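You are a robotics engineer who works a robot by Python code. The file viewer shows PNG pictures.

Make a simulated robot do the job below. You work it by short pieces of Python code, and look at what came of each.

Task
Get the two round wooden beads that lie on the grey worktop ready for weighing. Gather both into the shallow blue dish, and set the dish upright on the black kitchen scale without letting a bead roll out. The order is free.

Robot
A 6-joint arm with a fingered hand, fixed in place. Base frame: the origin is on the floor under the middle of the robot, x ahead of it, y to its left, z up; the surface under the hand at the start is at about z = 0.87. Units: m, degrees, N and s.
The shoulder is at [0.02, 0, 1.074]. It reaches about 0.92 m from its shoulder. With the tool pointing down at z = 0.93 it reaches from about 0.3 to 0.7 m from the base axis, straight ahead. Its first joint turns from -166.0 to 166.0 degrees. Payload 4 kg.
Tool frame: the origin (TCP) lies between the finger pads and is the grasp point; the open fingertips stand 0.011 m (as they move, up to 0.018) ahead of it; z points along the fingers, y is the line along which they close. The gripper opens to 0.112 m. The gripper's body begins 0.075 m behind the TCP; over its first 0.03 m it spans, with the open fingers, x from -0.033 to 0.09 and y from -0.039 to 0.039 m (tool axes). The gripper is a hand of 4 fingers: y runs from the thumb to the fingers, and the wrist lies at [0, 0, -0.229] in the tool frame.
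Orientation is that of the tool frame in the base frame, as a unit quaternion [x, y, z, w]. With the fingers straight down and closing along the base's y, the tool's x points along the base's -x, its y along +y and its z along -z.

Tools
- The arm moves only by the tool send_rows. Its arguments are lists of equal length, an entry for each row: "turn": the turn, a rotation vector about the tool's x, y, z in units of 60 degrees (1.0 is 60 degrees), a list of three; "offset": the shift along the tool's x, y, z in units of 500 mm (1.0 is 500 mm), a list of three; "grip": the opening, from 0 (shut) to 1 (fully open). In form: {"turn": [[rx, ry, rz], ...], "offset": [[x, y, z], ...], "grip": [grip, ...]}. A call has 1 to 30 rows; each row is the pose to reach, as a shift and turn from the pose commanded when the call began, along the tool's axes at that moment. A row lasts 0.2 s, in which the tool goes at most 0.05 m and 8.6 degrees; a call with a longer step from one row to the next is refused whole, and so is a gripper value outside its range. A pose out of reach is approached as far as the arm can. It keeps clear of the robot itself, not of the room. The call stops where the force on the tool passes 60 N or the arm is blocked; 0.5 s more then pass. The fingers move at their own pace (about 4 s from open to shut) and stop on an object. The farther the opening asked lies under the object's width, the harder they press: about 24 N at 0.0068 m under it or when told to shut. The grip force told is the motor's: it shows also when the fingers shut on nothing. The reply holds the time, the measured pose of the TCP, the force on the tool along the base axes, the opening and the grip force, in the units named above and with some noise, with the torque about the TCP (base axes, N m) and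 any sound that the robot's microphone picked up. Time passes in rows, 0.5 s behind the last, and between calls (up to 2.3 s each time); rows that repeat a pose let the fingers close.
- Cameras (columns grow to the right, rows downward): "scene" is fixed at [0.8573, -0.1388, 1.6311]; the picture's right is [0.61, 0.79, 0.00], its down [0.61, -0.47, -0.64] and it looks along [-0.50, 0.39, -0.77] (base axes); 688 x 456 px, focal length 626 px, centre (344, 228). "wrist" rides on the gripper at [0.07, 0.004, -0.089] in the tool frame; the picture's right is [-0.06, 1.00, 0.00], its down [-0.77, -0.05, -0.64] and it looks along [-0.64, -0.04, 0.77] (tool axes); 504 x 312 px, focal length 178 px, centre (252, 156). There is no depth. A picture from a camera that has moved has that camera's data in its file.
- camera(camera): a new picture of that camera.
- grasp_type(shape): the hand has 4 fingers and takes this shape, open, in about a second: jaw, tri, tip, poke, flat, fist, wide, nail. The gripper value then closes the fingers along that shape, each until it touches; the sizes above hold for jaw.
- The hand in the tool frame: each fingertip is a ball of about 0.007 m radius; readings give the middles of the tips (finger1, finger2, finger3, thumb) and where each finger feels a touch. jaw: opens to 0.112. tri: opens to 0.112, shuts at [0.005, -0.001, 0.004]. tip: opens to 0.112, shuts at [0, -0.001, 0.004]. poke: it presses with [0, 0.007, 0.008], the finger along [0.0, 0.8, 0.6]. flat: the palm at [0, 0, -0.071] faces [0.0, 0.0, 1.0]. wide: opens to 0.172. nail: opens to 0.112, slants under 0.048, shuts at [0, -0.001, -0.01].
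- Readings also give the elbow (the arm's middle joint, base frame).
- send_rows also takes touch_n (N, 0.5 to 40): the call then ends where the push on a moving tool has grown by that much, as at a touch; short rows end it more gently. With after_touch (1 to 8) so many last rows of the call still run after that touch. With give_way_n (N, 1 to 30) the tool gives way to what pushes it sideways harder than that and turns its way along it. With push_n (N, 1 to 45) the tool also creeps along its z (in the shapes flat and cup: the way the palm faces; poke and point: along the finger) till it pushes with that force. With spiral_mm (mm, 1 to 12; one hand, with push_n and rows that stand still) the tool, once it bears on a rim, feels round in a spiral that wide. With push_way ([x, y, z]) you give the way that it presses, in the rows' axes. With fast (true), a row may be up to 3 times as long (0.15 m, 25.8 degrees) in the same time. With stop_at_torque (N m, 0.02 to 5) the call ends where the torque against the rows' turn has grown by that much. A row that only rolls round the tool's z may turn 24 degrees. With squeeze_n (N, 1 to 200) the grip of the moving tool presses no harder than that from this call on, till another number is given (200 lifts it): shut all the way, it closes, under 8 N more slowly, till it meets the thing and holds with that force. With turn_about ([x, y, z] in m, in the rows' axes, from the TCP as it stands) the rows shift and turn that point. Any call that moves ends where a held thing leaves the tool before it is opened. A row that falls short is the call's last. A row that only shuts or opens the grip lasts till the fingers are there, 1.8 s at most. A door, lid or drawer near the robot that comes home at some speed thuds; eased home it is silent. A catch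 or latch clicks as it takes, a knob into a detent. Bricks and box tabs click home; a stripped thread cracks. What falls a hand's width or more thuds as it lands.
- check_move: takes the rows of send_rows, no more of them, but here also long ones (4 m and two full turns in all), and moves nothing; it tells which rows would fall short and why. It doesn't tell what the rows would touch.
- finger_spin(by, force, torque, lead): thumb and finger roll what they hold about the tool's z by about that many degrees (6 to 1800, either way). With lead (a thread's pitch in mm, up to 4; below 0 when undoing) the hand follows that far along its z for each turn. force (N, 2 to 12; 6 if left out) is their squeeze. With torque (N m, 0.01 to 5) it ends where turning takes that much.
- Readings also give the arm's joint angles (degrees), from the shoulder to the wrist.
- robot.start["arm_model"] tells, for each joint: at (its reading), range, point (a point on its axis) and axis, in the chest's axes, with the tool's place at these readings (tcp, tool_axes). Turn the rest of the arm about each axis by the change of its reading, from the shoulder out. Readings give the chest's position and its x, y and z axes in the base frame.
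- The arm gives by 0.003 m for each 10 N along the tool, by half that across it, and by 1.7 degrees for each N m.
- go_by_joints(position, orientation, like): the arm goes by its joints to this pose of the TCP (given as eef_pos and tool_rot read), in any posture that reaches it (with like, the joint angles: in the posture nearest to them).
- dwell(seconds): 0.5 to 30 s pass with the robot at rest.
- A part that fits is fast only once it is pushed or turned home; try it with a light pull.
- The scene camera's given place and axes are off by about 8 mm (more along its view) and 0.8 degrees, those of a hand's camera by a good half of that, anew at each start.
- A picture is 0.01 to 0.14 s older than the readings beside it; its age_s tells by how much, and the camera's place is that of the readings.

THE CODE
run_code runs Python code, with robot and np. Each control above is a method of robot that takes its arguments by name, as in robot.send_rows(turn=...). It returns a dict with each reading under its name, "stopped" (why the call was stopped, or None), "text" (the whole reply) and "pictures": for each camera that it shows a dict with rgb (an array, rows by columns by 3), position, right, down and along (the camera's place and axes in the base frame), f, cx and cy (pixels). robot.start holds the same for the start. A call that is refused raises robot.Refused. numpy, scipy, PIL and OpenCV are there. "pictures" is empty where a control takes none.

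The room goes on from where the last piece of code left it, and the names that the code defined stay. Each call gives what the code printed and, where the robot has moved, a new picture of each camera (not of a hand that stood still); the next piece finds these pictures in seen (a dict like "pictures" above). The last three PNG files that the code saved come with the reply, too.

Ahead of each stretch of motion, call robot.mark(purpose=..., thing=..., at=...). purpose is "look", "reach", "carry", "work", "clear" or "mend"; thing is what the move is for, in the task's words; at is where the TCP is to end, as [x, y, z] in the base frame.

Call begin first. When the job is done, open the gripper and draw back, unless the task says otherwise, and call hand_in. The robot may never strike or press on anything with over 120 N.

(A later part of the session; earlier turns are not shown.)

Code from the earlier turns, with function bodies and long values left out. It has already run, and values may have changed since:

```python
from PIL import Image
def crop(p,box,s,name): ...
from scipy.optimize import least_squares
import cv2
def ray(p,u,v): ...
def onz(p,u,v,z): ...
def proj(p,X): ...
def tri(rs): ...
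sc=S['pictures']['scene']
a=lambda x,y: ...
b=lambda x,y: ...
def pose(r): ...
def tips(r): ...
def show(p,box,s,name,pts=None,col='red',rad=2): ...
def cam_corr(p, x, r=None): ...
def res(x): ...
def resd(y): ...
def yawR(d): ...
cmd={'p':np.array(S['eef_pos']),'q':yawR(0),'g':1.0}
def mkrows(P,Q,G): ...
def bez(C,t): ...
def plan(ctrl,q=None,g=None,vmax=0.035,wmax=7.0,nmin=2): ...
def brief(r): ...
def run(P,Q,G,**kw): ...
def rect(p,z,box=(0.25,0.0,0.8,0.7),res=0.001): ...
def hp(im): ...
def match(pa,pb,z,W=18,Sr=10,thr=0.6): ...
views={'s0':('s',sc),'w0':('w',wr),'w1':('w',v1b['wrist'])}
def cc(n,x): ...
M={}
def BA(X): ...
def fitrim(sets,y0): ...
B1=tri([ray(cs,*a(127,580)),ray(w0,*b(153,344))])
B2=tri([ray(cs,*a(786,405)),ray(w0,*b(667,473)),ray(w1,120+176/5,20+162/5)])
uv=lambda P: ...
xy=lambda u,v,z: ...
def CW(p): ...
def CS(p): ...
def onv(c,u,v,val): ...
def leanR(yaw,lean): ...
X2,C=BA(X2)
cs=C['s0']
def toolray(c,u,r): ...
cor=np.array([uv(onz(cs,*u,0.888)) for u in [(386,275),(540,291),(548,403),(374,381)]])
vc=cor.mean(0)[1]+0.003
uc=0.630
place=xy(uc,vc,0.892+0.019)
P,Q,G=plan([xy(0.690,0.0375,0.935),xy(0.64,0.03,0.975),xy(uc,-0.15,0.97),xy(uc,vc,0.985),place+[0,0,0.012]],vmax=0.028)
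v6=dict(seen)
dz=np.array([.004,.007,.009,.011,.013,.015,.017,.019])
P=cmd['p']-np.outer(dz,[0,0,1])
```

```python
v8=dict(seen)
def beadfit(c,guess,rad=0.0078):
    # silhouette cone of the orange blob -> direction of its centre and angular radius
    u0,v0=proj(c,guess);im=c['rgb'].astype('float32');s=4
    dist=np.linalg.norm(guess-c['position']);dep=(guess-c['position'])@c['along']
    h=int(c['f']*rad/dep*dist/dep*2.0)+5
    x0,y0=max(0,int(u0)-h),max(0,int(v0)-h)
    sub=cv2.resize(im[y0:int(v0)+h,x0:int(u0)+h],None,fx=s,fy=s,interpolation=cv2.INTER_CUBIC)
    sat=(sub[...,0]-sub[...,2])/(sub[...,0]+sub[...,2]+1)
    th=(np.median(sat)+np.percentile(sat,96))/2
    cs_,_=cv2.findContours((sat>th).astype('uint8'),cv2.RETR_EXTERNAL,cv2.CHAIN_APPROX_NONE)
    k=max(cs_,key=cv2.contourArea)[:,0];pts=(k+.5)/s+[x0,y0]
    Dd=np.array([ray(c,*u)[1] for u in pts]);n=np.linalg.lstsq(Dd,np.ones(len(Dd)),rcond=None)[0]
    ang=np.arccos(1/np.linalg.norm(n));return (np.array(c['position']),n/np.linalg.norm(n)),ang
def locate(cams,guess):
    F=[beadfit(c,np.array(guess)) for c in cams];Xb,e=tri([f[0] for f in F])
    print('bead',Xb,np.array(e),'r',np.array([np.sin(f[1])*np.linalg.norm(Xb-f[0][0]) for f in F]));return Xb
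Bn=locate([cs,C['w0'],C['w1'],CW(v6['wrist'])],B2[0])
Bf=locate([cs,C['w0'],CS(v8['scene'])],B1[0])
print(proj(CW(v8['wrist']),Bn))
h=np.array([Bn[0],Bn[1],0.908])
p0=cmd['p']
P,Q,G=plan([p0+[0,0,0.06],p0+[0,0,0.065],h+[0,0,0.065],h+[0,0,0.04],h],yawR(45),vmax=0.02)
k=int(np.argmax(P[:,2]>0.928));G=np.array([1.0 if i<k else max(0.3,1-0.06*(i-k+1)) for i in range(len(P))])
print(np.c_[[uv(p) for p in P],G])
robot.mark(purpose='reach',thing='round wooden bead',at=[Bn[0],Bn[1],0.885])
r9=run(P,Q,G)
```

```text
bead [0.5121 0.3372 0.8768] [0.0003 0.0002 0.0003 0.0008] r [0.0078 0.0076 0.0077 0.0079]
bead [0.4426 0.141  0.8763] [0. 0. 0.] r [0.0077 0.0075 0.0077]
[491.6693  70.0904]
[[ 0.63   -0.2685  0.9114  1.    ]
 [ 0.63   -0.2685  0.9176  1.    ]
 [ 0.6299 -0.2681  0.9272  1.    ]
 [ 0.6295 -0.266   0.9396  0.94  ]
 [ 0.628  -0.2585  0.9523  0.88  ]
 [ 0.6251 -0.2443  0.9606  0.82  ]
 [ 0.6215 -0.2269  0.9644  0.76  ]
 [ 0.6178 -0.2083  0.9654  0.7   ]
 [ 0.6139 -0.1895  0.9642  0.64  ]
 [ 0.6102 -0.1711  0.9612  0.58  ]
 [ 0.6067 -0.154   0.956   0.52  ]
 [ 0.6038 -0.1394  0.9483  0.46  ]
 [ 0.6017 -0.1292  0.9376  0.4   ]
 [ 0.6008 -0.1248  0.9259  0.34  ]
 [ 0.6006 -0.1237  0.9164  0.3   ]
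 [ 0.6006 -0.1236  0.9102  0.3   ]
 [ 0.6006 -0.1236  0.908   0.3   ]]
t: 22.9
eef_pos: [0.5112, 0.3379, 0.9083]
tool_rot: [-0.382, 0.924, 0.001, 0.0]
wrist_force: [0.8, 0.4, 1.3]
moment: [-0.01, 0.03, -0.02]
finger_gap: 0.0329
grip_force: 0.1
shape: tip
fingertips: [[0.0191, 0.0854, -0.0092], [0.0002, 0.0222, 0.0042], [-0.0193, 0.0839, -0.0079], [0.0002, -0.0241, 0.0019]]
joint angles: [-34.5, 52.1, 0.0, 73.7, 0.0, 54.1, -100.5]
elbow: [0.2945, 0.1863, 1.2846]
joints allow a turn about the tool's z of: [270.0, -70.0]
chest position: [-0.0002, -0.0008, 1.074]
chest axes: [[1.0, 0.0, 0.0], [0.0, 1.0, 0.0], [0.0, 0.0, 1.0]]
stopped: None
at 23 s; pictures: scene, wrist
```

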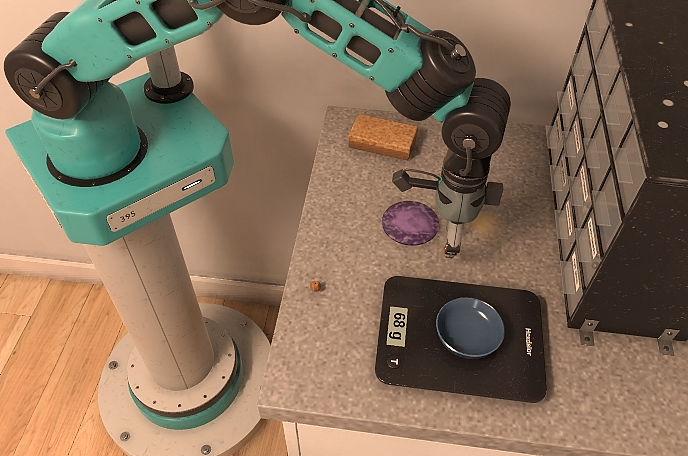

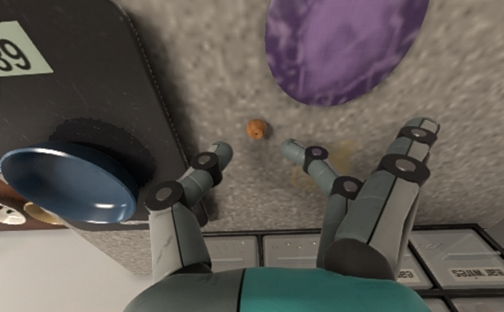

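```python
v9=dict(seen)
views['w9']=('w',v9['wrist'])
for n1,n2 in [('s0','w9'),('w0','w9'),('w1','w9'),('w3','w9')]:
    m=match(cc(n1,X2),cc(n2,X2),X2[12],thr=0.8);M[n1,n2]=m
    if len(m):print(n1,n2,len(m),np.median(m[:,6:],0),m[:,6:8].std(0))
X2,C=BA(X2);zt=X2[12];cs=C['s0']
Bn2=locate([cs,C['w0'],C['w1'],CW(v6['wrist']),C['w9']],Bn)
(o,d),ang=beadfit(CW(v9['wrist']),Bn);print(o+d*(Bn2[2]-o[2])/d[2])
show(CW(v9['wrist']),(190,90,340,190),8,'a.png',np.r_[tips(r9),[Bn2]],rad=3)
if np.linalg.norm(Bn2-Bn)<0.003:
    g=np.array([Bn2[0],Bn2[1],0.8812])+xy(0,0.0005,0)
    P,Q,G=plan([g],g=0.25,vmax=0.009)
    r10=run(P,Q,G)
```

```text
s0 w9 30 [0.0002 0.0015 0.9373] [0.0005 0.0004]
w0 w9 25 [-0.001   0.0014  0.9514] [0.0003 0.0005]
w1 w9 16 [0.0011 0.0017 0.9684] [0.0004 0.0002]
w3 w9 13 [-0.0005  0.0017  0.9341] [0.0001 0.0001]
[ 0.0051  0.0108 -0.0047 -0.0012  0.0027 -0.0062 -0.0024 -0.0015 -0.0044
  0.0105 -0.0052  0.0036  0.8694  0.0002 -0.0003  0.0001  0.001  -0.0003
 -0.0001 -0.0002  0.0005  0.0001 -0.0012 -0.0002  0.0013  0.0004  0.0003
 -0.0013  0.      0.0001 -0.0008 -0.     -0.0003  0.0009  0.0001  0.0001
  0.     -0.0004 -0.0003  0.0003  0.0004  0.0001 -0.0003] 
sd [0.002  0.0011 0.0022 0.0007 0.0017 0.0019 0.0007 0.0009 0.001  0.001
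 0.0016 0.0019 0.0012] rms 0.3254864883481336 [ 0.7437  0.2611  0.4945  0.2111  0.1066  0.2839  0.3694 -0.1398 -0.1254
  0.4877  0.0199  0.0508  0.4742 -0.007   0.0475  0.3233]
bead [0.5114 0.3372 0.8767] [0.0003 0.0001 0.0003 0.0009 0.0002] r [0.0078 0.0076 0.0077 0.0079 0.0077]
[0.5112 0.3377 0.8767]
t: 24.4
eef_pos: [0.5107, 0.3378, 0.8822]
tool_rot: [-0.382, 0.924, 0.001, 0.0]
wrist_force: [-0.5, 0.2, 0.0]
moment: [-0.01, 0.01, 0.03]
finger_gap: 0.0275
grip_force: 0.0
shape: tip
fingertips: [[0.019, 0.083, -0.0078], [0.0006, 0.0202, 0.0037], [-0.0192, 0.0847, -0.0102], [-0.0002, -0.0212, 0.0033]]
joint angles: [-34.5, 54.2, 0.0, 74.8, 0.0, 51.0, -100.5]
elbow: [0.2981, 0.1905, 1.2731]
joints allow a turn about the tool's z of: [270.0, -70.0]
chest position: [-0.0002, -0.0008, 1.074]
chest axes: [[1.0, 0.0, 0.0], [0.0, 1.0, 0.0], [0.0, 0.0, 1.0]]
stopped: None
at 24 s; pictures: scene, wrist, a.png
```

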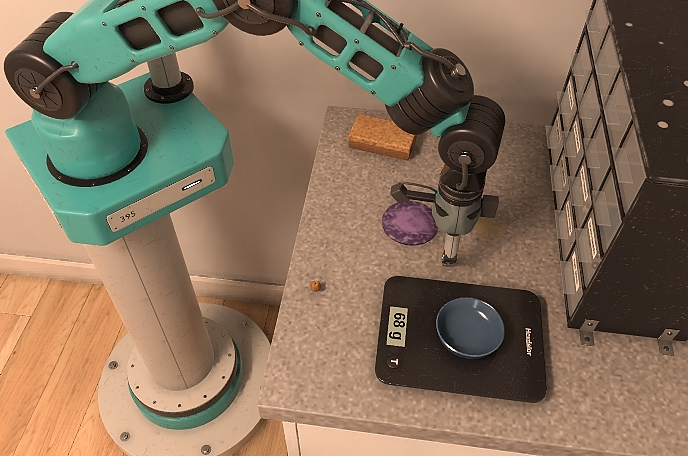

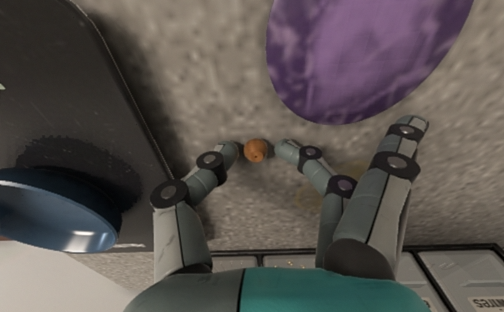

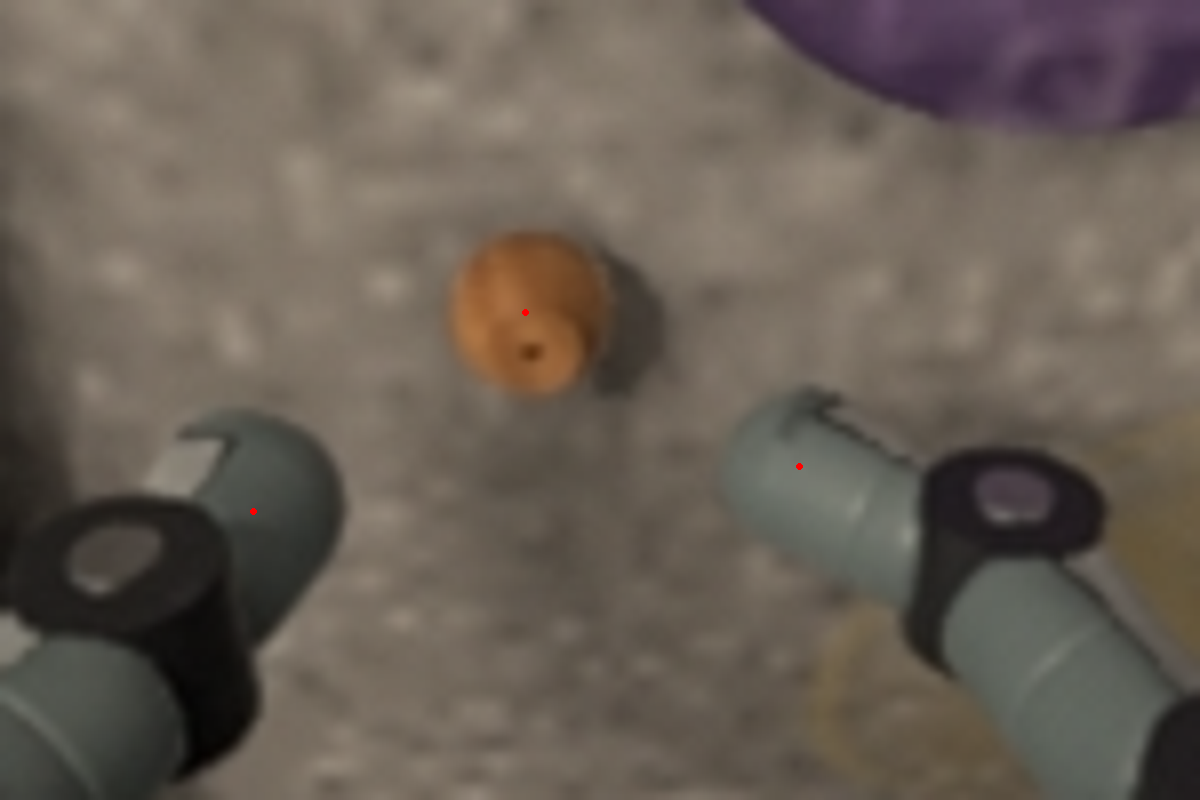

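```python
v10=dict(seen)
def beadtool(v,r,guess,z=0.8768):
    c=CW(v['wrist']);(o,d),ang=beadfit(c,guess);p,q=pose(r)
    A=o+d*(z-o[2])/d[2];Bq=o+d*0.0077/np.sin(ang)
    print('world',A,'tool (by z)',q.inv().apply(A-p),'tool (by size)',q.inv().apply(Bq-p));return A
A=beadtool(v10,r10,Bn2)
show(CW(v10['wrist']),(200,110,320,190),10,'a.png',np.r_[tips(r10),[A]],rad=3)
```

```text
world [0.5118 0.3358 0.8768] tool (by z) [ 0.0006 -0.0023  0.0054] tool (by size) [ 0.0037 -0.0021  0.0015]
at 24 s; pictures: a.png
```

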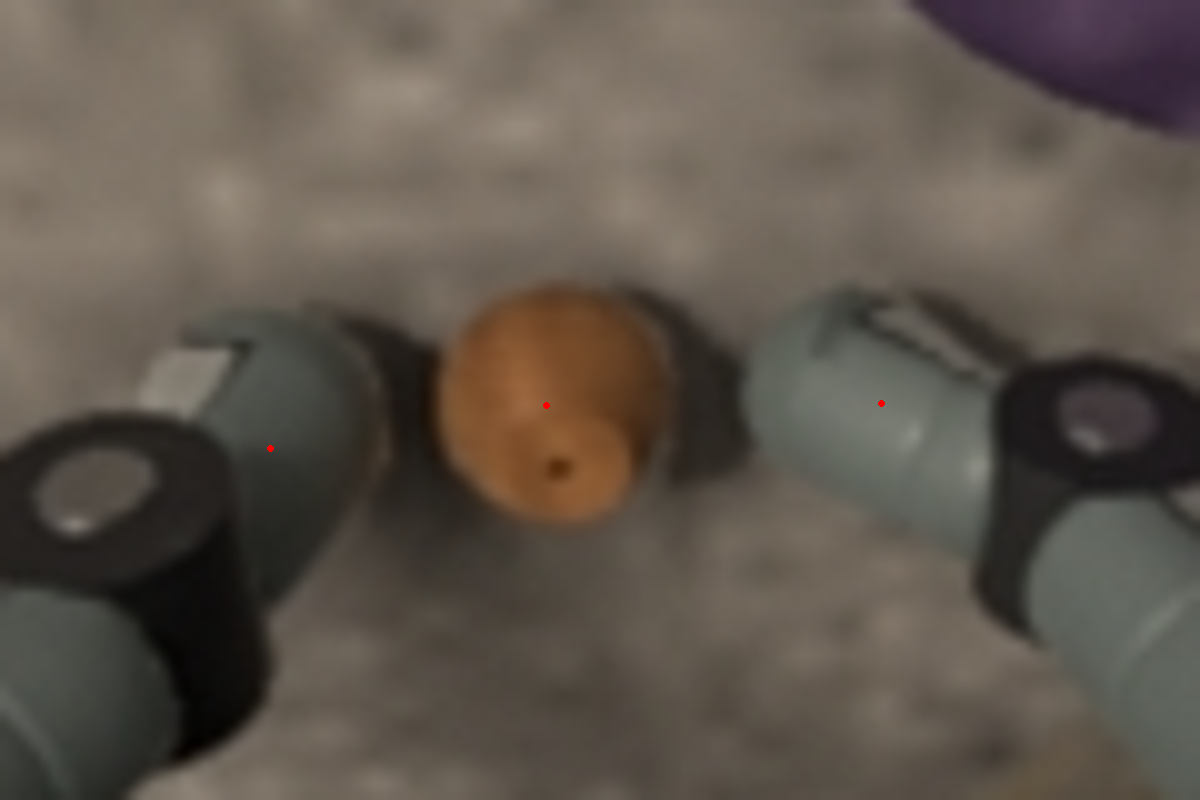

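```python
g=cmd['p']+[0,0,-0.0011]+xy(0,-0.0004,0)
r11=run([g]*3,[cmd['q']]*3,[0.2,0.0,0.0],squeeze_n=4)
```

```text
t: 26.5
eef_pos: [0.5121, 0.3378, 0.8822]
tool_rot: [-0.383, 0.924, 0.0, 0.003]
wrist_force: [0.9, -0.7, 4.1]
mean force: [1.13, -0.64, 3.38]
moment: [-0.04, -0.04, -0.02]
finger_gap: 0.0111
grip_force: 3.4
shape: tip
fingertips: [[0.019, 0.0771, -0.0031], [-0.0003, 0.0109, 0.0045], [-0.0188, 0.079, -0.0038], [0.0, -0.0151, 0.0033]]
touch: [-, [-0.0001, 0.0076, 0.0041], -, [0.0, -0.0132, 0.0081]]
joint angles: [-34.6, 54.2, 0.0, 74.6, 0.2, 51.0, -100.6]
elbow: [0.2981, 0.1905, 1.2731]
joints allow a turn about the tool's z of: [270.0, -70.0]
chest position: [-0.0002, -0.0008, 1.074]
chest axes: [[1.0, 0.0, 0.0], [0.0, 1.0, 0.0], [0.0, 0.0, 1.0]]
stopped: None
at 27 s; pictures: scene, wrist
```

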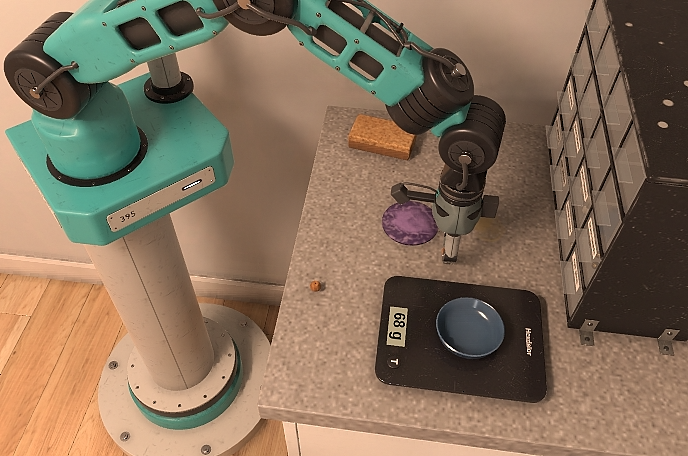

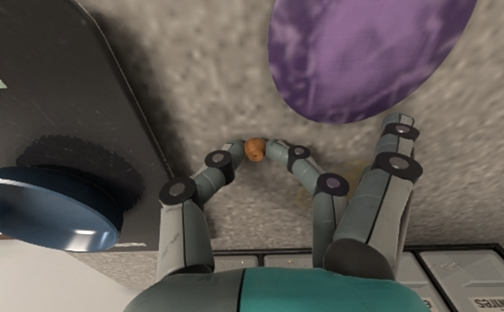

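```python
v11=dict(seen)
def dishrim(c,guess):
    im=c['rgb'].astype('float32');bl=cv2.GaussianBlur(im[...,2],(0,0),0.6);pts=[]
    for t in np.radians(np.arange(0,360,10)):
        e=np.array([np.cos(t),np.sin(t),0]);tocam=(c['position']-guess)[:2];
        if e[:2]@tocam/np.linalg.norm(tocam)>0.45: continue
        rr=np.linspace(0.038,0.054,65);U=(proj(c,guess+np.outer(rr,e))-.5).astype('float32')
        val=cv2.remap(bl,U[None,:,0],U[None,:,1],cv2.INTER_CUBIC)[0];k=np.argmin(np.convolve(np.gradient(val),np.ones(5),'same'));pts.append((guess+rr[k]*e)[:2])
    pts=np.array(pts);o=least_squares(lambda y:np.linalg.norm(pts-y[:2],axis=1)-y[2],[*guess[:2],.045],loss='cauchy',f_scale=.0005);return o.x
Ds=dishrim(CS(v11['scene']),xy(0.63,-0.2715,0.909));print('dish',Ds,uv(Ds))
dc=uv(Ds);drop=xy(dc[0]+0.011,dc[1]+0.002,0.903)
robot.mark(purpose='carry',thing='round wooden bead',at=drop.tolist())
P=cmd['p']+np.outer([.002,.006,.012,.018],[0,0,1])
r12=run(P,[cmd['q']]*4,[0]*4)
t=r12.get('touch');print(t)
if not r12['stopped'] and r12['finger_gap']>0.009 and np.linalg.norm(dc[:2]-[0.63,-0.2715])<0.005:
    p0=cmd['p'];h=drop+[0,0,0.010]
    P,Q,G=plan([p0+[0,0,0.05],p0+[0,0,0.055],h+[0,0,0.045],h+[0,0,0.035],h],vmax=0.022)
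    print(np.array([uv(p) for p in P]))
    r13=run(P,Q,G)
```

```text
dish [0.6355 0.2539 0.0451] [ 0.6289 -0.2699  0.0451]
t: 27.7
eef_pos: [0.5112, 0.3375, 0.8977]
tool_rot: [-0.382, 0.924, 0.0, 0.001]
wrist_force: [0.1, -0.5, 0.2]
moment: [-0.03, -0.04, -0.01]
finger_gap: 0.0104
grip_force: 3.8
shape: tip
fingertips: [[0.0188, 0.0763, -0.002], [-0.0003, 0.012, 0.0051], [-0.0188, 0.079, -0.0038], [0.0, -0.0151, 0.0033]]
touch: [-, [0.0003, 0.0074, 0.0037], -, [0.0, -0.009, 0.0041]]
joint angles: [-34.5, 52.9, 0.0, 74.1, 0.0, 52.9, -100.5]
elbow: [0.2954, 0.1854, 1.2776]
joints allow a turn about the tool's z of: [270.0, -70.0]
chest position: [-0.0002, -0.0008, 1.074]
chest axes: [[1.0, 0.0, 0.0], [0.0, 1.0, 0.0], [0.0, 0.0, 1.0]]
stopped: None
[None, [0.0003, 0.0074, 0.0037], None, [0.0, -0.009, 0.0041]]
[[ 0.6001 -0.1231  0.9011]
 [ 0.6001 -0.1232  0.9094]
 [ 0.6006 -0.125   0.922 ]
 [ 0.603  -0.1337  0.9353]
 [ 0.6075 -0.1501  0.9436]
 [ 0.6129 -0.1697  0.948 ]
 [ 0.6186 -0.1905  0.9499]
 [ 0.6244 -0.2114  0.95  ]
 [ 0.6299 -0.2314  0.9483]
 [ 0.6348 -0.2493  0.9442]
 [ 0.6385 -0.2626  0.9358]
 [ 0.6398 -0.2674  0.9243]
 [ 0.6399 -0.2679  0.916 ]
 [ 0.6399 -0.2679  0.913 ]]
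t: 30.8
eef_pos: [0.6405, 0.2632, 0.9142]
tool_rot: [-0.382, 0.924, 0.0, 0.001]
wrist_force: [-0.1, 0.0, 0.8]
moment: [-0.04, 0.01, 0.0]
finger_gap: 0.0104
grip_force: 4.1
shape: tip
fingertips: [[0.0188, 0.0763, -0.002], [-0.0003, 0.012, 0.0051], [-0.0188, 0.079, -0.0038], [0.0, -0.0151, 0.0033]]
touch: [-, [0.0, 0.0067, 0.0039], -, [0.0002, -0.0093, 0.0046]]
joint angles: [-22.9, 67.7, 0.0, 37.7, -0.1, 74.5, -112.0]
elbow: [0.3646, 0.147, 1.1867]
joints allow a turn about the tool's z of: [280.0, -60.0]
chest position: [-0.0002, -0.0008, 1.074]
chest axes: [[1.0, 0.0, 0.0], [0.0, 1.0, 0.0], [0.0, 0.0, 1.0]]
stopped: None
at 31 s; pictures: scene, wrist
```

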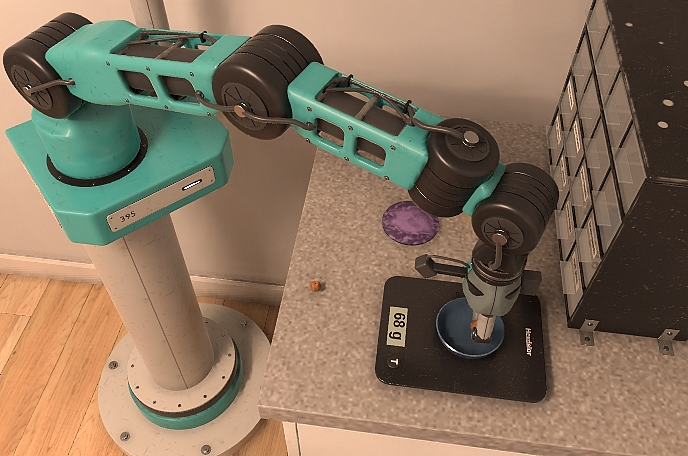

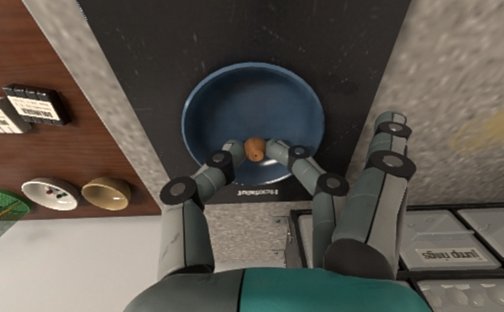

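```python
v13=dict(seen)
P=cmd['p']-np.outer([.003,.006,.008,.0095,.011,.0125,.014,.0155],[0,0,1])
r14=run(P,[cmd['q']]*len(P),[0]*len(P),touch_n=1.5)
```

```text
t: 32.4
eef_pos: [0.642, 0.2621, 0.9041]
tool_rot: [-0.382, 0.924, 0.0, 0.001]
wrist_force: [-0.3, -0.9, 0.6]
moment: [0.01, -0.01, -0.01]
finger_gap: 0.0104
grip_force: 3.8
shape: tip
fingertips: [[0.0188, 0.0763, -0.002], [-0.0003, 0.012, 0.0051], [-0.0188, 0.079, -0.0038], [0.0, -0.0151, 0.0033]]
touch: [-, [0.0, 0.0074, 0.0045], -, [-0.0004, -0.0092, 0.0048]]
joint angles: [-22.9, 68.3, 0.0, 38.3, 0.0, 73.4, -112.1]
elbow: [0.3639, 0.1468, 1.1841]
joints allow a turn about the tool's z of: [280.0, -60.0]
chest position: [-0.0002, -0.0008, 1.074]
chest axes: [[1.0, 0.0, 0.0], [0.0, 1.0, 0.0], [0.0, 0.0, 1.0]]
stopped in row 6: the force on the tool changed by as much as was asked; the commanded pose now lies on the row's line, as far along as the tool got
stopped: stopped in row 6: the force on the tool changed by as much as was asked; the commanded pose now lies on the row's line, as far along as the tool got
at 32 s; pictures: scene, wrist
```

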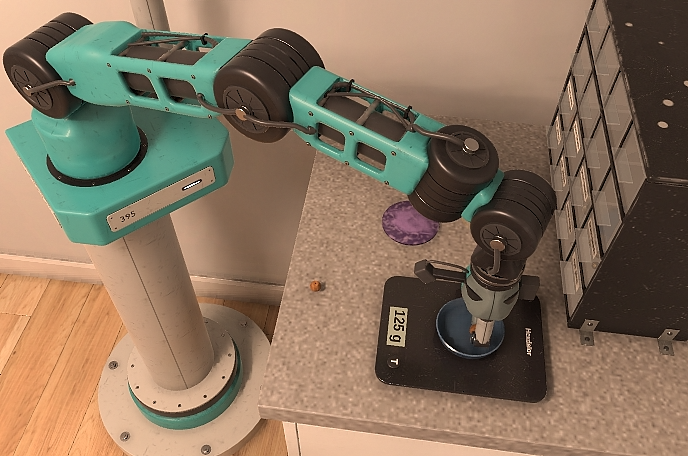

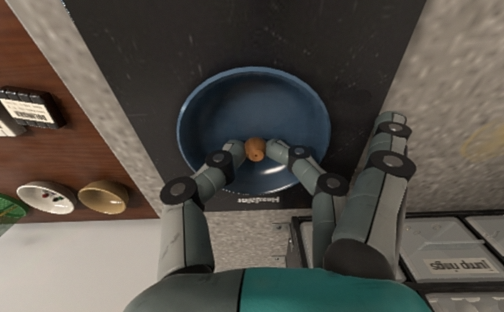

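```python
v14=dict(seen)
Bf=locate([CS(v14['scene']),C['w0']],Bf)
(o,d),_=beadfit(CS(v14['scene']),Bf);print(o+d*(0.8768-o[2])/d[2])
cmd['p']=np.array([drop[0],drop[1],0.9036])
p0=cmd['p']+[0,0,0.0007]
robot.mark(purpose='clear',thing='round wooden bead',at=p0.tolist())
r15=run([p0]*3,[cmd['q']]*3,[0.14,0.19,0.25])
h=np.array([Bf[0],Bf[1],0.905])
robot.mark(purpose='reach',thing='second round wooden bead',at=[Bf[0],Bf[1],0.881])
P,Q,G=plan([p0+[0,0,0.06],p0+[0,0,0.07],h+[0,0,0.07],h+[0,0,0.04],h],g=0.27,vmax=0.03)
print(np.array([uv(p) for p in P]))
r16=run(P,Q,G)
```

```text
bead [0.4418 0.1414 0.8765] [0. 0.] r [0.0077 0.0075]
[0.442  0.1413 0.8768]
t: 34.7
eef_pos: [0.6421, 0.262, 0.9041]
tool_rot: [-0.382, 0.924, 0.0, 0.001]
wrist_force: [-0.1, -0.1, 0.5]
mean force: [0.17, -0.13, 0.08]
moment: [0.02, 0.01, 0.02]
finger_gap: 0.0266
grip_force: 0.0
shape: tip
fingertips: [[0.0194, 0.0815, -0.0045], [0.0, 0.02, 0.0039], [-0.0198, 0.086, -0.0099], [0.0002, -0.0227, 0.0038]]
touch: [-, [-0.003, 0.0393, -0.0059], -, -]
joint angles: [-22.9, 68.3, 0.0, 38.2, -0.1, 73.4, -112.0]
elbow: [0.3639, 0.1468, 1.1841]
joints allow a turn about the tool's z of: [280.0, -60.0]
chest position: [-0.0002, -0.0008, 1.074]
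chest axes: [[1.0, 0.0, 0.0], [0.0, 1.0, 0.0], [0.0, 0.0, 1.0]]
stopped: None
[[ 0.6399 -0.2679  0.9081]
 [ 0.6396 -0.2678  0.9189]
 [ 0.6361 -0.2669  0.935 ]
 [ 0.6221 -0.2635  0.9503]
 [ 0.5992 -0.2579  0.9589]
 [ 0.5725 -0.2514  0.9631]
 [ 0.544  -0.2445  0.9644]
 [ 0.5149 -0.2374  0.9634]
 [ 0.4865 -0.2305  0.9604]
 [ 0.46   -0.224   0.955 ]
 [ 0.437  -0.2184  0.9467]
 [ 0.4202 -0.2143  0.9343]
 [ 0.4133 -0.2126  0.9195]
 [ 0.4124 -0.2124  0.9088]
 [ 0.4124 -0.2124  0.905 ]]
t: 38.2
eef_pos: [0.4413, 0.1406, 0.9048]
tool_rot: [-0.382, 0.924, 0.0, 0.001]
wrist_force: [0.4, -0.1, 0.2]
moment: [0.01, 0.02, -0.02]
finger_gap: 0.028
grip_force: 0.0
shape: tip
fingertips: [[0.0192, 0.0801, -0.0051], [0.0, 0.0215, 0.0051], [-0.0198, 0.086, -0.0099], [0.0002, -0.0227, 0.0038]]
joint angles: [-18.5, 35.0, 0.0, 113.2, 0.0, 31.7, -116.4]
elbow: [0.2622, 0.0822, 1.3725]
joints allow a turn about the tool's z of: [280.0, -50.0]
chest position: [-0.0002, -0.0008, 1.074]
chest axes: [[1.0, 0.0, 0.0], [0.0, 1.0, 0.0], [0.0, 0.0, 1.0]]
stopped: None
at 38 s; pictures: scene, wrist
```

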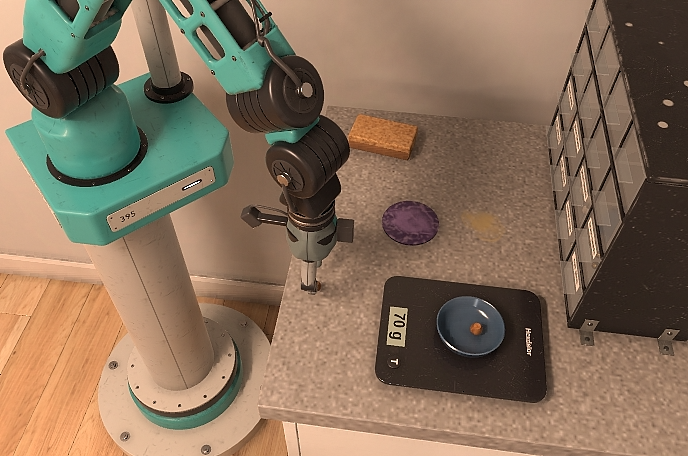

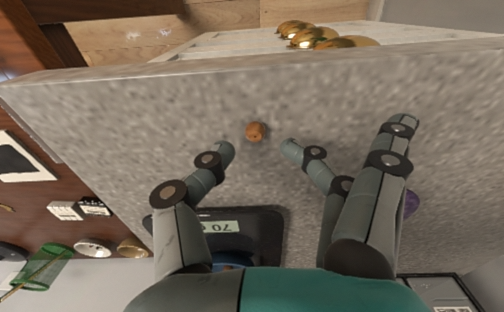

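```python
v16=dict(seen)
A=beadtool(v16,r16,Bf)
if np.linalg.norm((A-Bf)[:2])<0.003:
    m=(A+Bf)/2
    g=np.array([m[0],m[1],0.8812])+xy(0,0.001,0)
    P,Q,G=plan([g],g=0.24,vmax=0.009)
    r17=run(P,Q,G)
```

```text
world [0.4433 0.1413 0.8768] tool (by z) [-0.0019 -0.0009  0.028 ] tool (by size) [-0.0023 -0.001   0.0287]
t: 39.3
eef_pos: [0.4418, 0.1415, 0.8821]
tool_rot: [-0.382, 0.924, 0.0, 0.001]
wrist_force: [-0.2, -0.2, 2.5]
moment: [-0.03, -0.02, 0.0]
finger_gap: 0.0262
grip_force: 0.0
shape: tip
fingertips: [[0.0192, 0.0801, -0.0051], [0.0001, 0.0197, 0.0043], [-0.0198, 0.086, -0.0099], [-0.0004, -0.0223, 0.0036]]
touch: [-, -, -, [0.0012, -0.0248, 0.0121]]
joint angles: [-18.6, 37.8, 0.0, 113.7, 0.0, 28.4, -116.4]
elbow: [0.2706, 0.0846, 1.3571]
joints allow a turn about the tool's z of: [280.0, -50.0]
chest position: [-0.0003, -0.0008, 1.074]
chest axes: [[1.0, 0.0, 0.0001], [0.0, 1.0, 0.0], [-0.0001, 0.0, 1.0]]
stopped: None
at 39 s; pictures: scene, wrist
```

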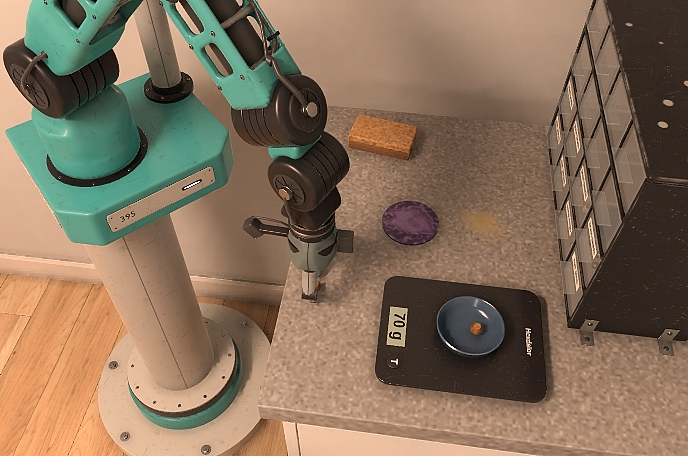

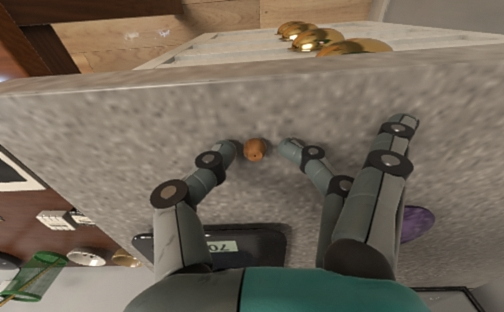

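```python
v17=dict(seen)
A=beadtool(v17,r17,Bf)
p,q=pose(r17);e=q.inv().apply(A-p)
if abs(e[0])<0.002:
    g=cmd['p']+[0,0,0.0003]
    r18=run([g]*2,[cmd['q']]*2,[0.18,0.0],squeeze_n=4) if False else run([g]*3,[cmd['q']]*3,[0.19,0.0,0.0],squeeze_n=4)
    t=r18.get('touch')
    if t and t[1] and t[3] and r18['finger_gap']>0.009:
        robot.mark(purpose='carry',thing='second round wooden bead',at=xy(0.617,-0.268,0.904).tolist())
        P=cmd['p']+np.outer([.002,.006,.012,.018],[0,0,1])
        r19=run(P,[cmd['q']]*4,[0]*4)
```

```text
world [0.4425 0.1395 0.8768] tool (by z) [ 0.0009 -0.0019  0.0053] tool (by size) [ 0.0015 -0.0019  0.0046]
t: 41.3
eef_pos: [0.441, 0.142, 0.8826]
tool_rot: [-0.382, 0.924, 0.0, 0.001]
wrist_force: [-0.1, -0.7, 0.1]
mean force: [-0.06, 0.14, 0.3]
moment: [0.02, 0.0, 0.02]
finger_gap: 0.0152
grip_force: 4.1
shape: tip
fingertips: [[0.0191, 0.0757, -0.0027], [0.0, 0.0117, 0.0026], [-0.02, 0.075, -0.0013], [-0.0006, -0.0161, 0.0035]]
touch: [-, [-0.0007, 0.0071, 0.0038], -, [-0.001, -0.0089, 0.0024]]
joint angles: [-18.6, 37.8, 0.0, 113.8, 0.0, 28.3, -116.3]
elbow: [0.2713, 0.0834, 1.358]
joints allow a turn about the tool's z of: [280.0, -50.0]
chest position: [-0.0002, -0.0008, 1.074]
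chest axes: [[1.0, 0.0, 0.0], [0.0, 1.0, 0.0], [0.0, 0.0, 1.0]]
stopped: None
t: 42.4
eef_pos: [0.4411, 0.1428, 0.8991]
tool_rot: [-0.382, 0.924, 0.0, 0.001]
wrist_force: [0.1, 0.2, -0.2]
moment: [0.04, 0.01, 0.01]
finger_gap: 0.0154
grip_force: 3.6
shape: tip
fingertips: [[0.0194, 0.0721, -0.0007], [0.0, 0.0117, 0.0026], [-0.0192, 0.0731, -0.0009], [-0.0006, -0.0161, 0.0035]]
touch: [-, [-0.0009, 0.0069, 0.0025], -, [-0.0009, -0.0088, 0.0024]]
joint angles: [-18.6, 35.6, 0.0, 113.5, 0.0, 30.8, -116.3]
elbow: [0.2641, 0.0823, 1.3683]
joints allow a turn about the tool's z of: [280.0, -50.0]
chest position: [-0.0002, -0.0008, 1.074]
chest axes: [[1.0, 0.0, 0.0], [0.0, 1.0, 0.0], [0.0, 0.0, 1.0]]
stopped: None
at 42 s; pictures: scene, wrist
```

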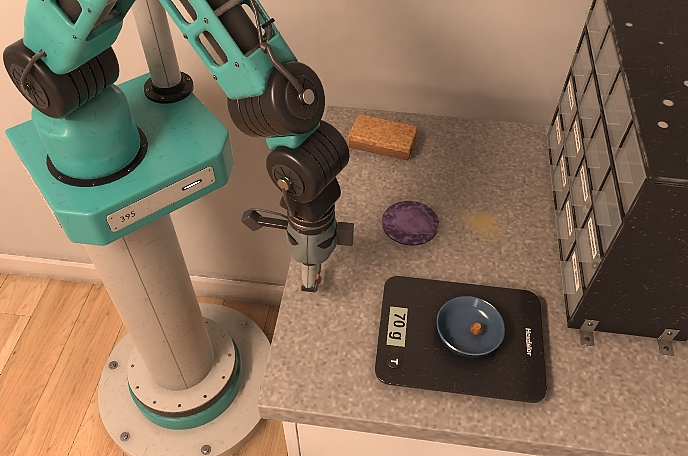

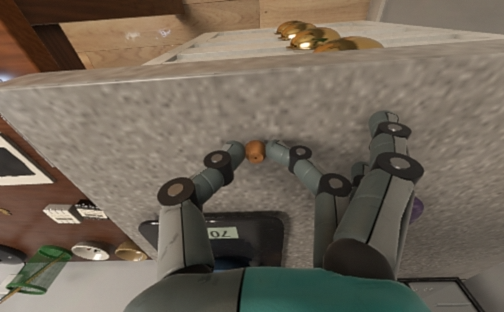

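```python
v19=dict(seen);c=CS(v19['scene'])
Ds=dishrim(c,xy(0.63,-0.269,0.909));dc=uv(Ds)
(o,d),_=beadfit(c,drop+[0,0,-0.004]);b1=uv(o+d*(0.899-o[2])/d[2]);print('dish',dc,'bead 1',b1)
drop2=xy(b1[0]-0.021,dc[1]-0.0005,0.904);h=drop2+[0,0,0.009];p0=cmd['p']
P,Q,G=plan([p0+[0,0,0.05],p0+[0,0,0.06],h+[0,0,0.05],h+[0,0,0.045],h],vmax=0.027)
print(np.array([uv(p) for p in P]))
robot.mark(purpose='carry',thing='second round wooden bead',at=drop2.tolist())
r20=run(P,Q,G)
```

```text
dish [ 0.6296 -0.2675  0.045 ] bead 1 [ 0.6389 -0.2666  0.899 ]
[[ 0.4129 -0.212   0.9029]
 [ 0.4132 -0.2121  0.9125]
 [ 0.417  -0.2131  0.9268]
 [ 0.4304 -0.2168  0.9396]
 [ 0.4507 -0.2223  0.9474]
 [ 0.4743 -0.2288  0.952 ]
 [ 0.4996 -0.2357  0.9546]
 [ 0.5254 -0.2427  0.9557]
 [ 0.5508 -0.2497  0.9554]
 [ 0.5747 -0.2562  0.9534]
 [ 0.596  -0.262   0.9488]
 [ 0.6118 -0.2664  0.9395]
 [ 0.6174 -0.2679  0.926 ]
 [ 0.6179 -0.268   0.9164]
 [ 0.6179 -0.268   0.913 ]]
t: 45.9
eef_pos: [0.6262, 0.2477, 0.9127]
tool_rot: [-0.382, 0.924, 0.0, 0.001]
wrist_force: [0.9, 0.9, 0.0]
moment: [-0.01, -0.01, 0.0]
finger_gap: 0.0154
grip_force: 4.2
shape: tip
fingertips: [[0.0194, 0.0721, -0.0007], [0.0, 0.0117, 0.0026], [-0.0192, 0.0731, -0.0009], [-0.0006, -0.0161, 0.0035]]
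touch: [-, [-0.0016, 0.0072, 0.0032], -, [-0.0017, -0.0093, 0.0029]]
joint angles: [-22.2, 62.2, 0.0, 50.2, -0.1, 67.6, -112.8]
elbow: [0.3541, 0.1355, 1.2229]
joints allow a turn about the tool's z of: [280.0, -60.0]
chest position: [-0.0002, -0.0008, 1.074]
chest axes: [[1.0, 0.0, 0.0], [0.0, 1.0, 0.0], [0.0, 0.0, 1.0]]
stopped: None
at 46 s; pictures: scene, wrist
```

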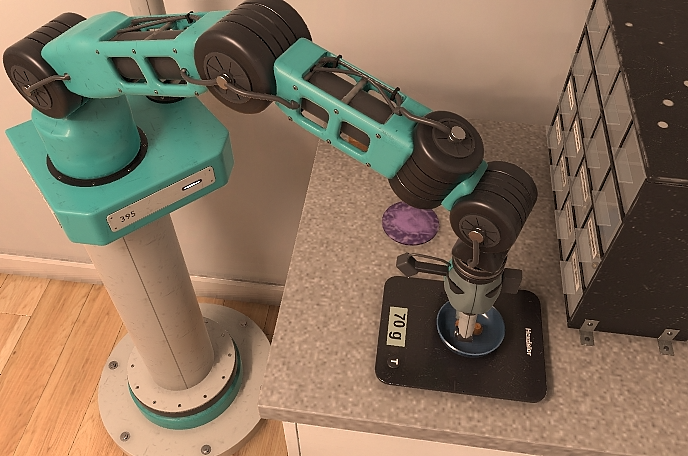

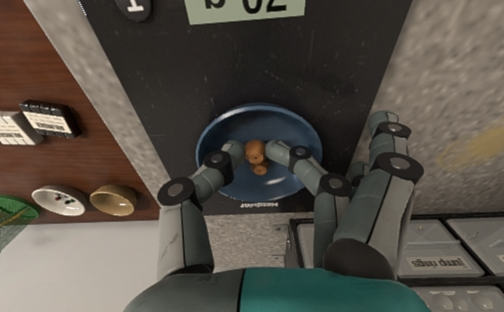

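```python
P=cmd['p']-np.outer([.003,.006,.008,.0095,.011,.0125,.014],[0,0,1])
r21=run(P,[cmd['q']]*len(P),[0]*len(P),touch_n=1.5)
if r21['stopped'] and r21['eef_pos'][2]<0.9065:
    cmd['p']=np.array([drop2[0],drop2[1],r21['eef_pos'][2]])
    p0=cmd['p']+[0,0,0.0005]
    robot.mark(purpose='clear',thing='second round wooden bead',at=p0.tolist())
    r22=run([p0]*2,[cmd['q']]*2,[0.15,0.2])
```

```text
t: 47.6
eef_pos: [0.6255, 0.2476, 0.9039]
tool_rot: [-0.382, 0.924, 0.0, 0.001]
wrist_force: [0.1, -0.8, 1.1]
moment: [0.0, -0.02, 0.01]
finger_gap: 0.0154
grip_force: 4.3
shape: tip
fingertips: [[0.0194, 0.0721, -0.0007], [0.0, 0.0117, 0.0026], [-0.0192, 0.0731, -0.0009], [-0.0006, -0.0161, 0.0035]]
touch: [-, [-0.0008, 0.0073, 0.0033], -, [-0.0009, -0.0089, 0.0026]]
joint angles: [-22.2, 62.9, 0.0, 50.5, 0.0, 66.5, -112.8]
elbow: [0.3562, 0.1385, 1.2178]
joints allow a turn about the tool's z of: [280.0, -60.0]
chest position: [-0.0002, -0.0008, 1.074]
chest axes: [[1.0, 0.0, 0.0], [0.0, 1.0, 0.0], [0.0, 0.0, 1.0]]
stopped in row 6: the force on the tool changed by as much as was asked; the commanded pose now lies on the row's line, as far along as the tool got
stopped: stopped in row 6: the force on the tool changed by as much as was asked; the commanded pose now lies on the row's line, as far along as the tool got
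t: 49.0
eef_pos: [0.6255, 0.2476, 0.904]
tool_rot: [-0.382, 0.924, 0.0, 0.001]
wrist_force: [-0.4, 0.2, 1.1]
moment: [-0.02, 0.01, -0.02]
finger_gap: 0.0213
grip_force: 0.1
shape: tip
fingertips: [[0.0194, 0.0721, -0.0007], [0.0001, 0.0149, 0.0041], [-0.0192, 0.0731, -0.0009], [0.0005, -0.0191, 0.0031]]
joint angles: [-22.2, 62.9, 0.0, 50.5, -0.1, 66.5, -112.7]
elbow: [0.3562, 0.1385, 1.2178]
joints allow a turn about the tool's z of: [280.0, -60.0]
chest position: [-0.0002, -0.0008, 1.074]
chest axes: [[1.0, 0.0, 0.0], [0.0, 1.0, 0.0], [0.0, 0.0, 1.0]]
stopped: None
at 49 s; pictures: scene, wrist
```

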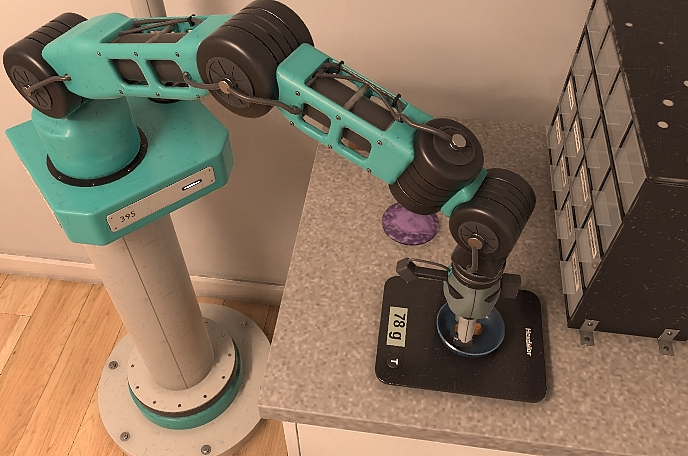

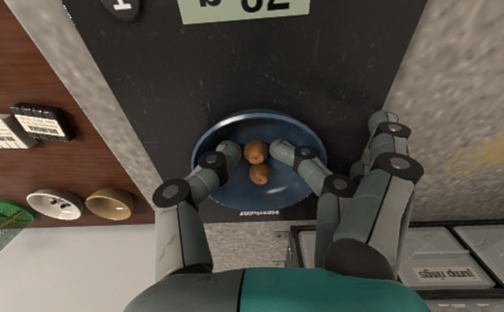

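```python
p0=cmd['p'];end=xy(0.52,-0.20,1.06)
P,Q,G=plan([p0+[0,0,0.06],p0+[0,0,0.12],end],vmax=0.02)
k=int(np.argmax(P[:,2]>0.928));n=len(P)
G=np.array([0.2 if i<k else 0.2+0.8*(i-k+1)/(n-k) for i in range(n)])
robot.mark(purpose='clear',thing='shallow blue dish with both beads',at=end.tolist())
r23=run(P,Q,G)
```

```text
t: 53.0
eef_pos: [0.5079, 0.2246, 1.0588]
tool_rot: [-0.382, 0.924, 0.0, 0.001]
wrist_force: [0.1, -0.3, -1.0]
moment: [0.03, -0.01, -0.01]
finger_gap: 0.0797
grip_force: 0.1
shape: tip
fingertips: [[0.0191, 0.0864, -0.0095], [-0.0004, 0.0501, 0.0044], [-0.0189, 0.0832, -0.008], [-0.0004, -0.0505, 0.0038]]
joint angles: [-24.8, 33.8, 0.0, 80.1, 0.0, 66.0, -110.2]
elbow: [0.244, 0.1041, 1.3758]
joints allow a turn about the tool's z of: [280.0, -60.0]
chest position: [-0.0002, -0.0008, 1.074]
chest axes: [[1.0, 0.0, 0.0], [0.0, 1.0, 0.0], [0.0, 0.0, 1.0]]
stopped: None
at 53 s; pictures: scene, wrist
```

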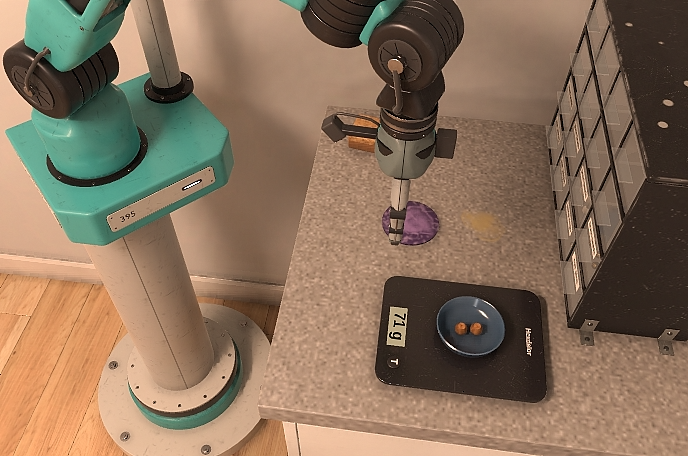

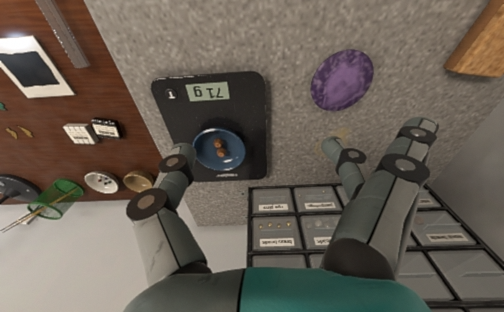

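```python
A_=Image.fromarray(sc['rgb']).crop((280,0,688,456));B_=Image.fromarray(seen['scene']['rgb']).crop((280,0,688,456))
im=Image.new('RGB',(816,456));im.paste(A_,(0,0));im.paste(B_,(408,0));im.resize((1632,912),Image.BICUBIC).save('a.png')
crop(seen['scene'],(370,265,560,410),5,'b.png')
print(uv(dishrim(CS(seen['scene']),xy(0.63,-0.268,0.909))))
```

```text
[ 0.6296 -0.2674  0.0449]
at 53 s; pictures: a.png, b.png
```

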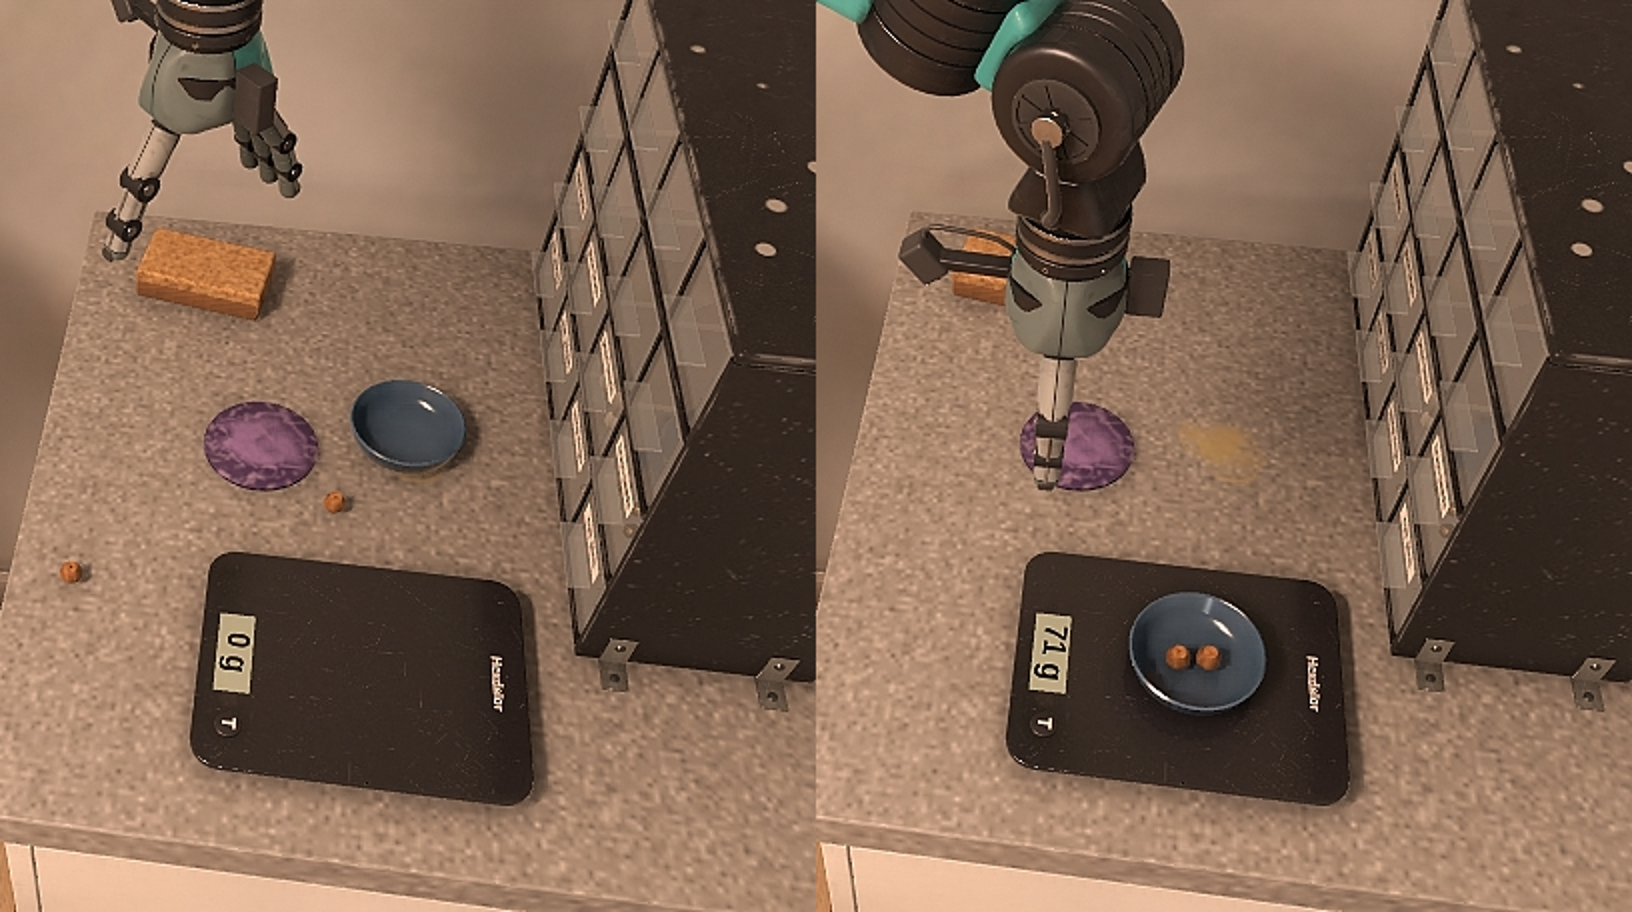

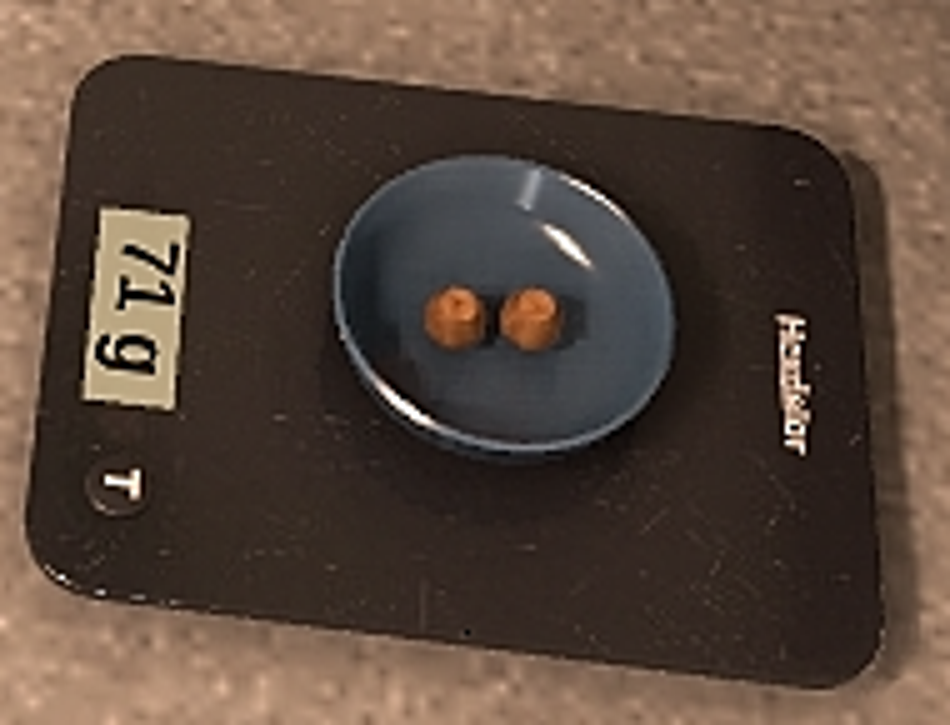

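Request:
hand_in()

```text
Handed in.
```

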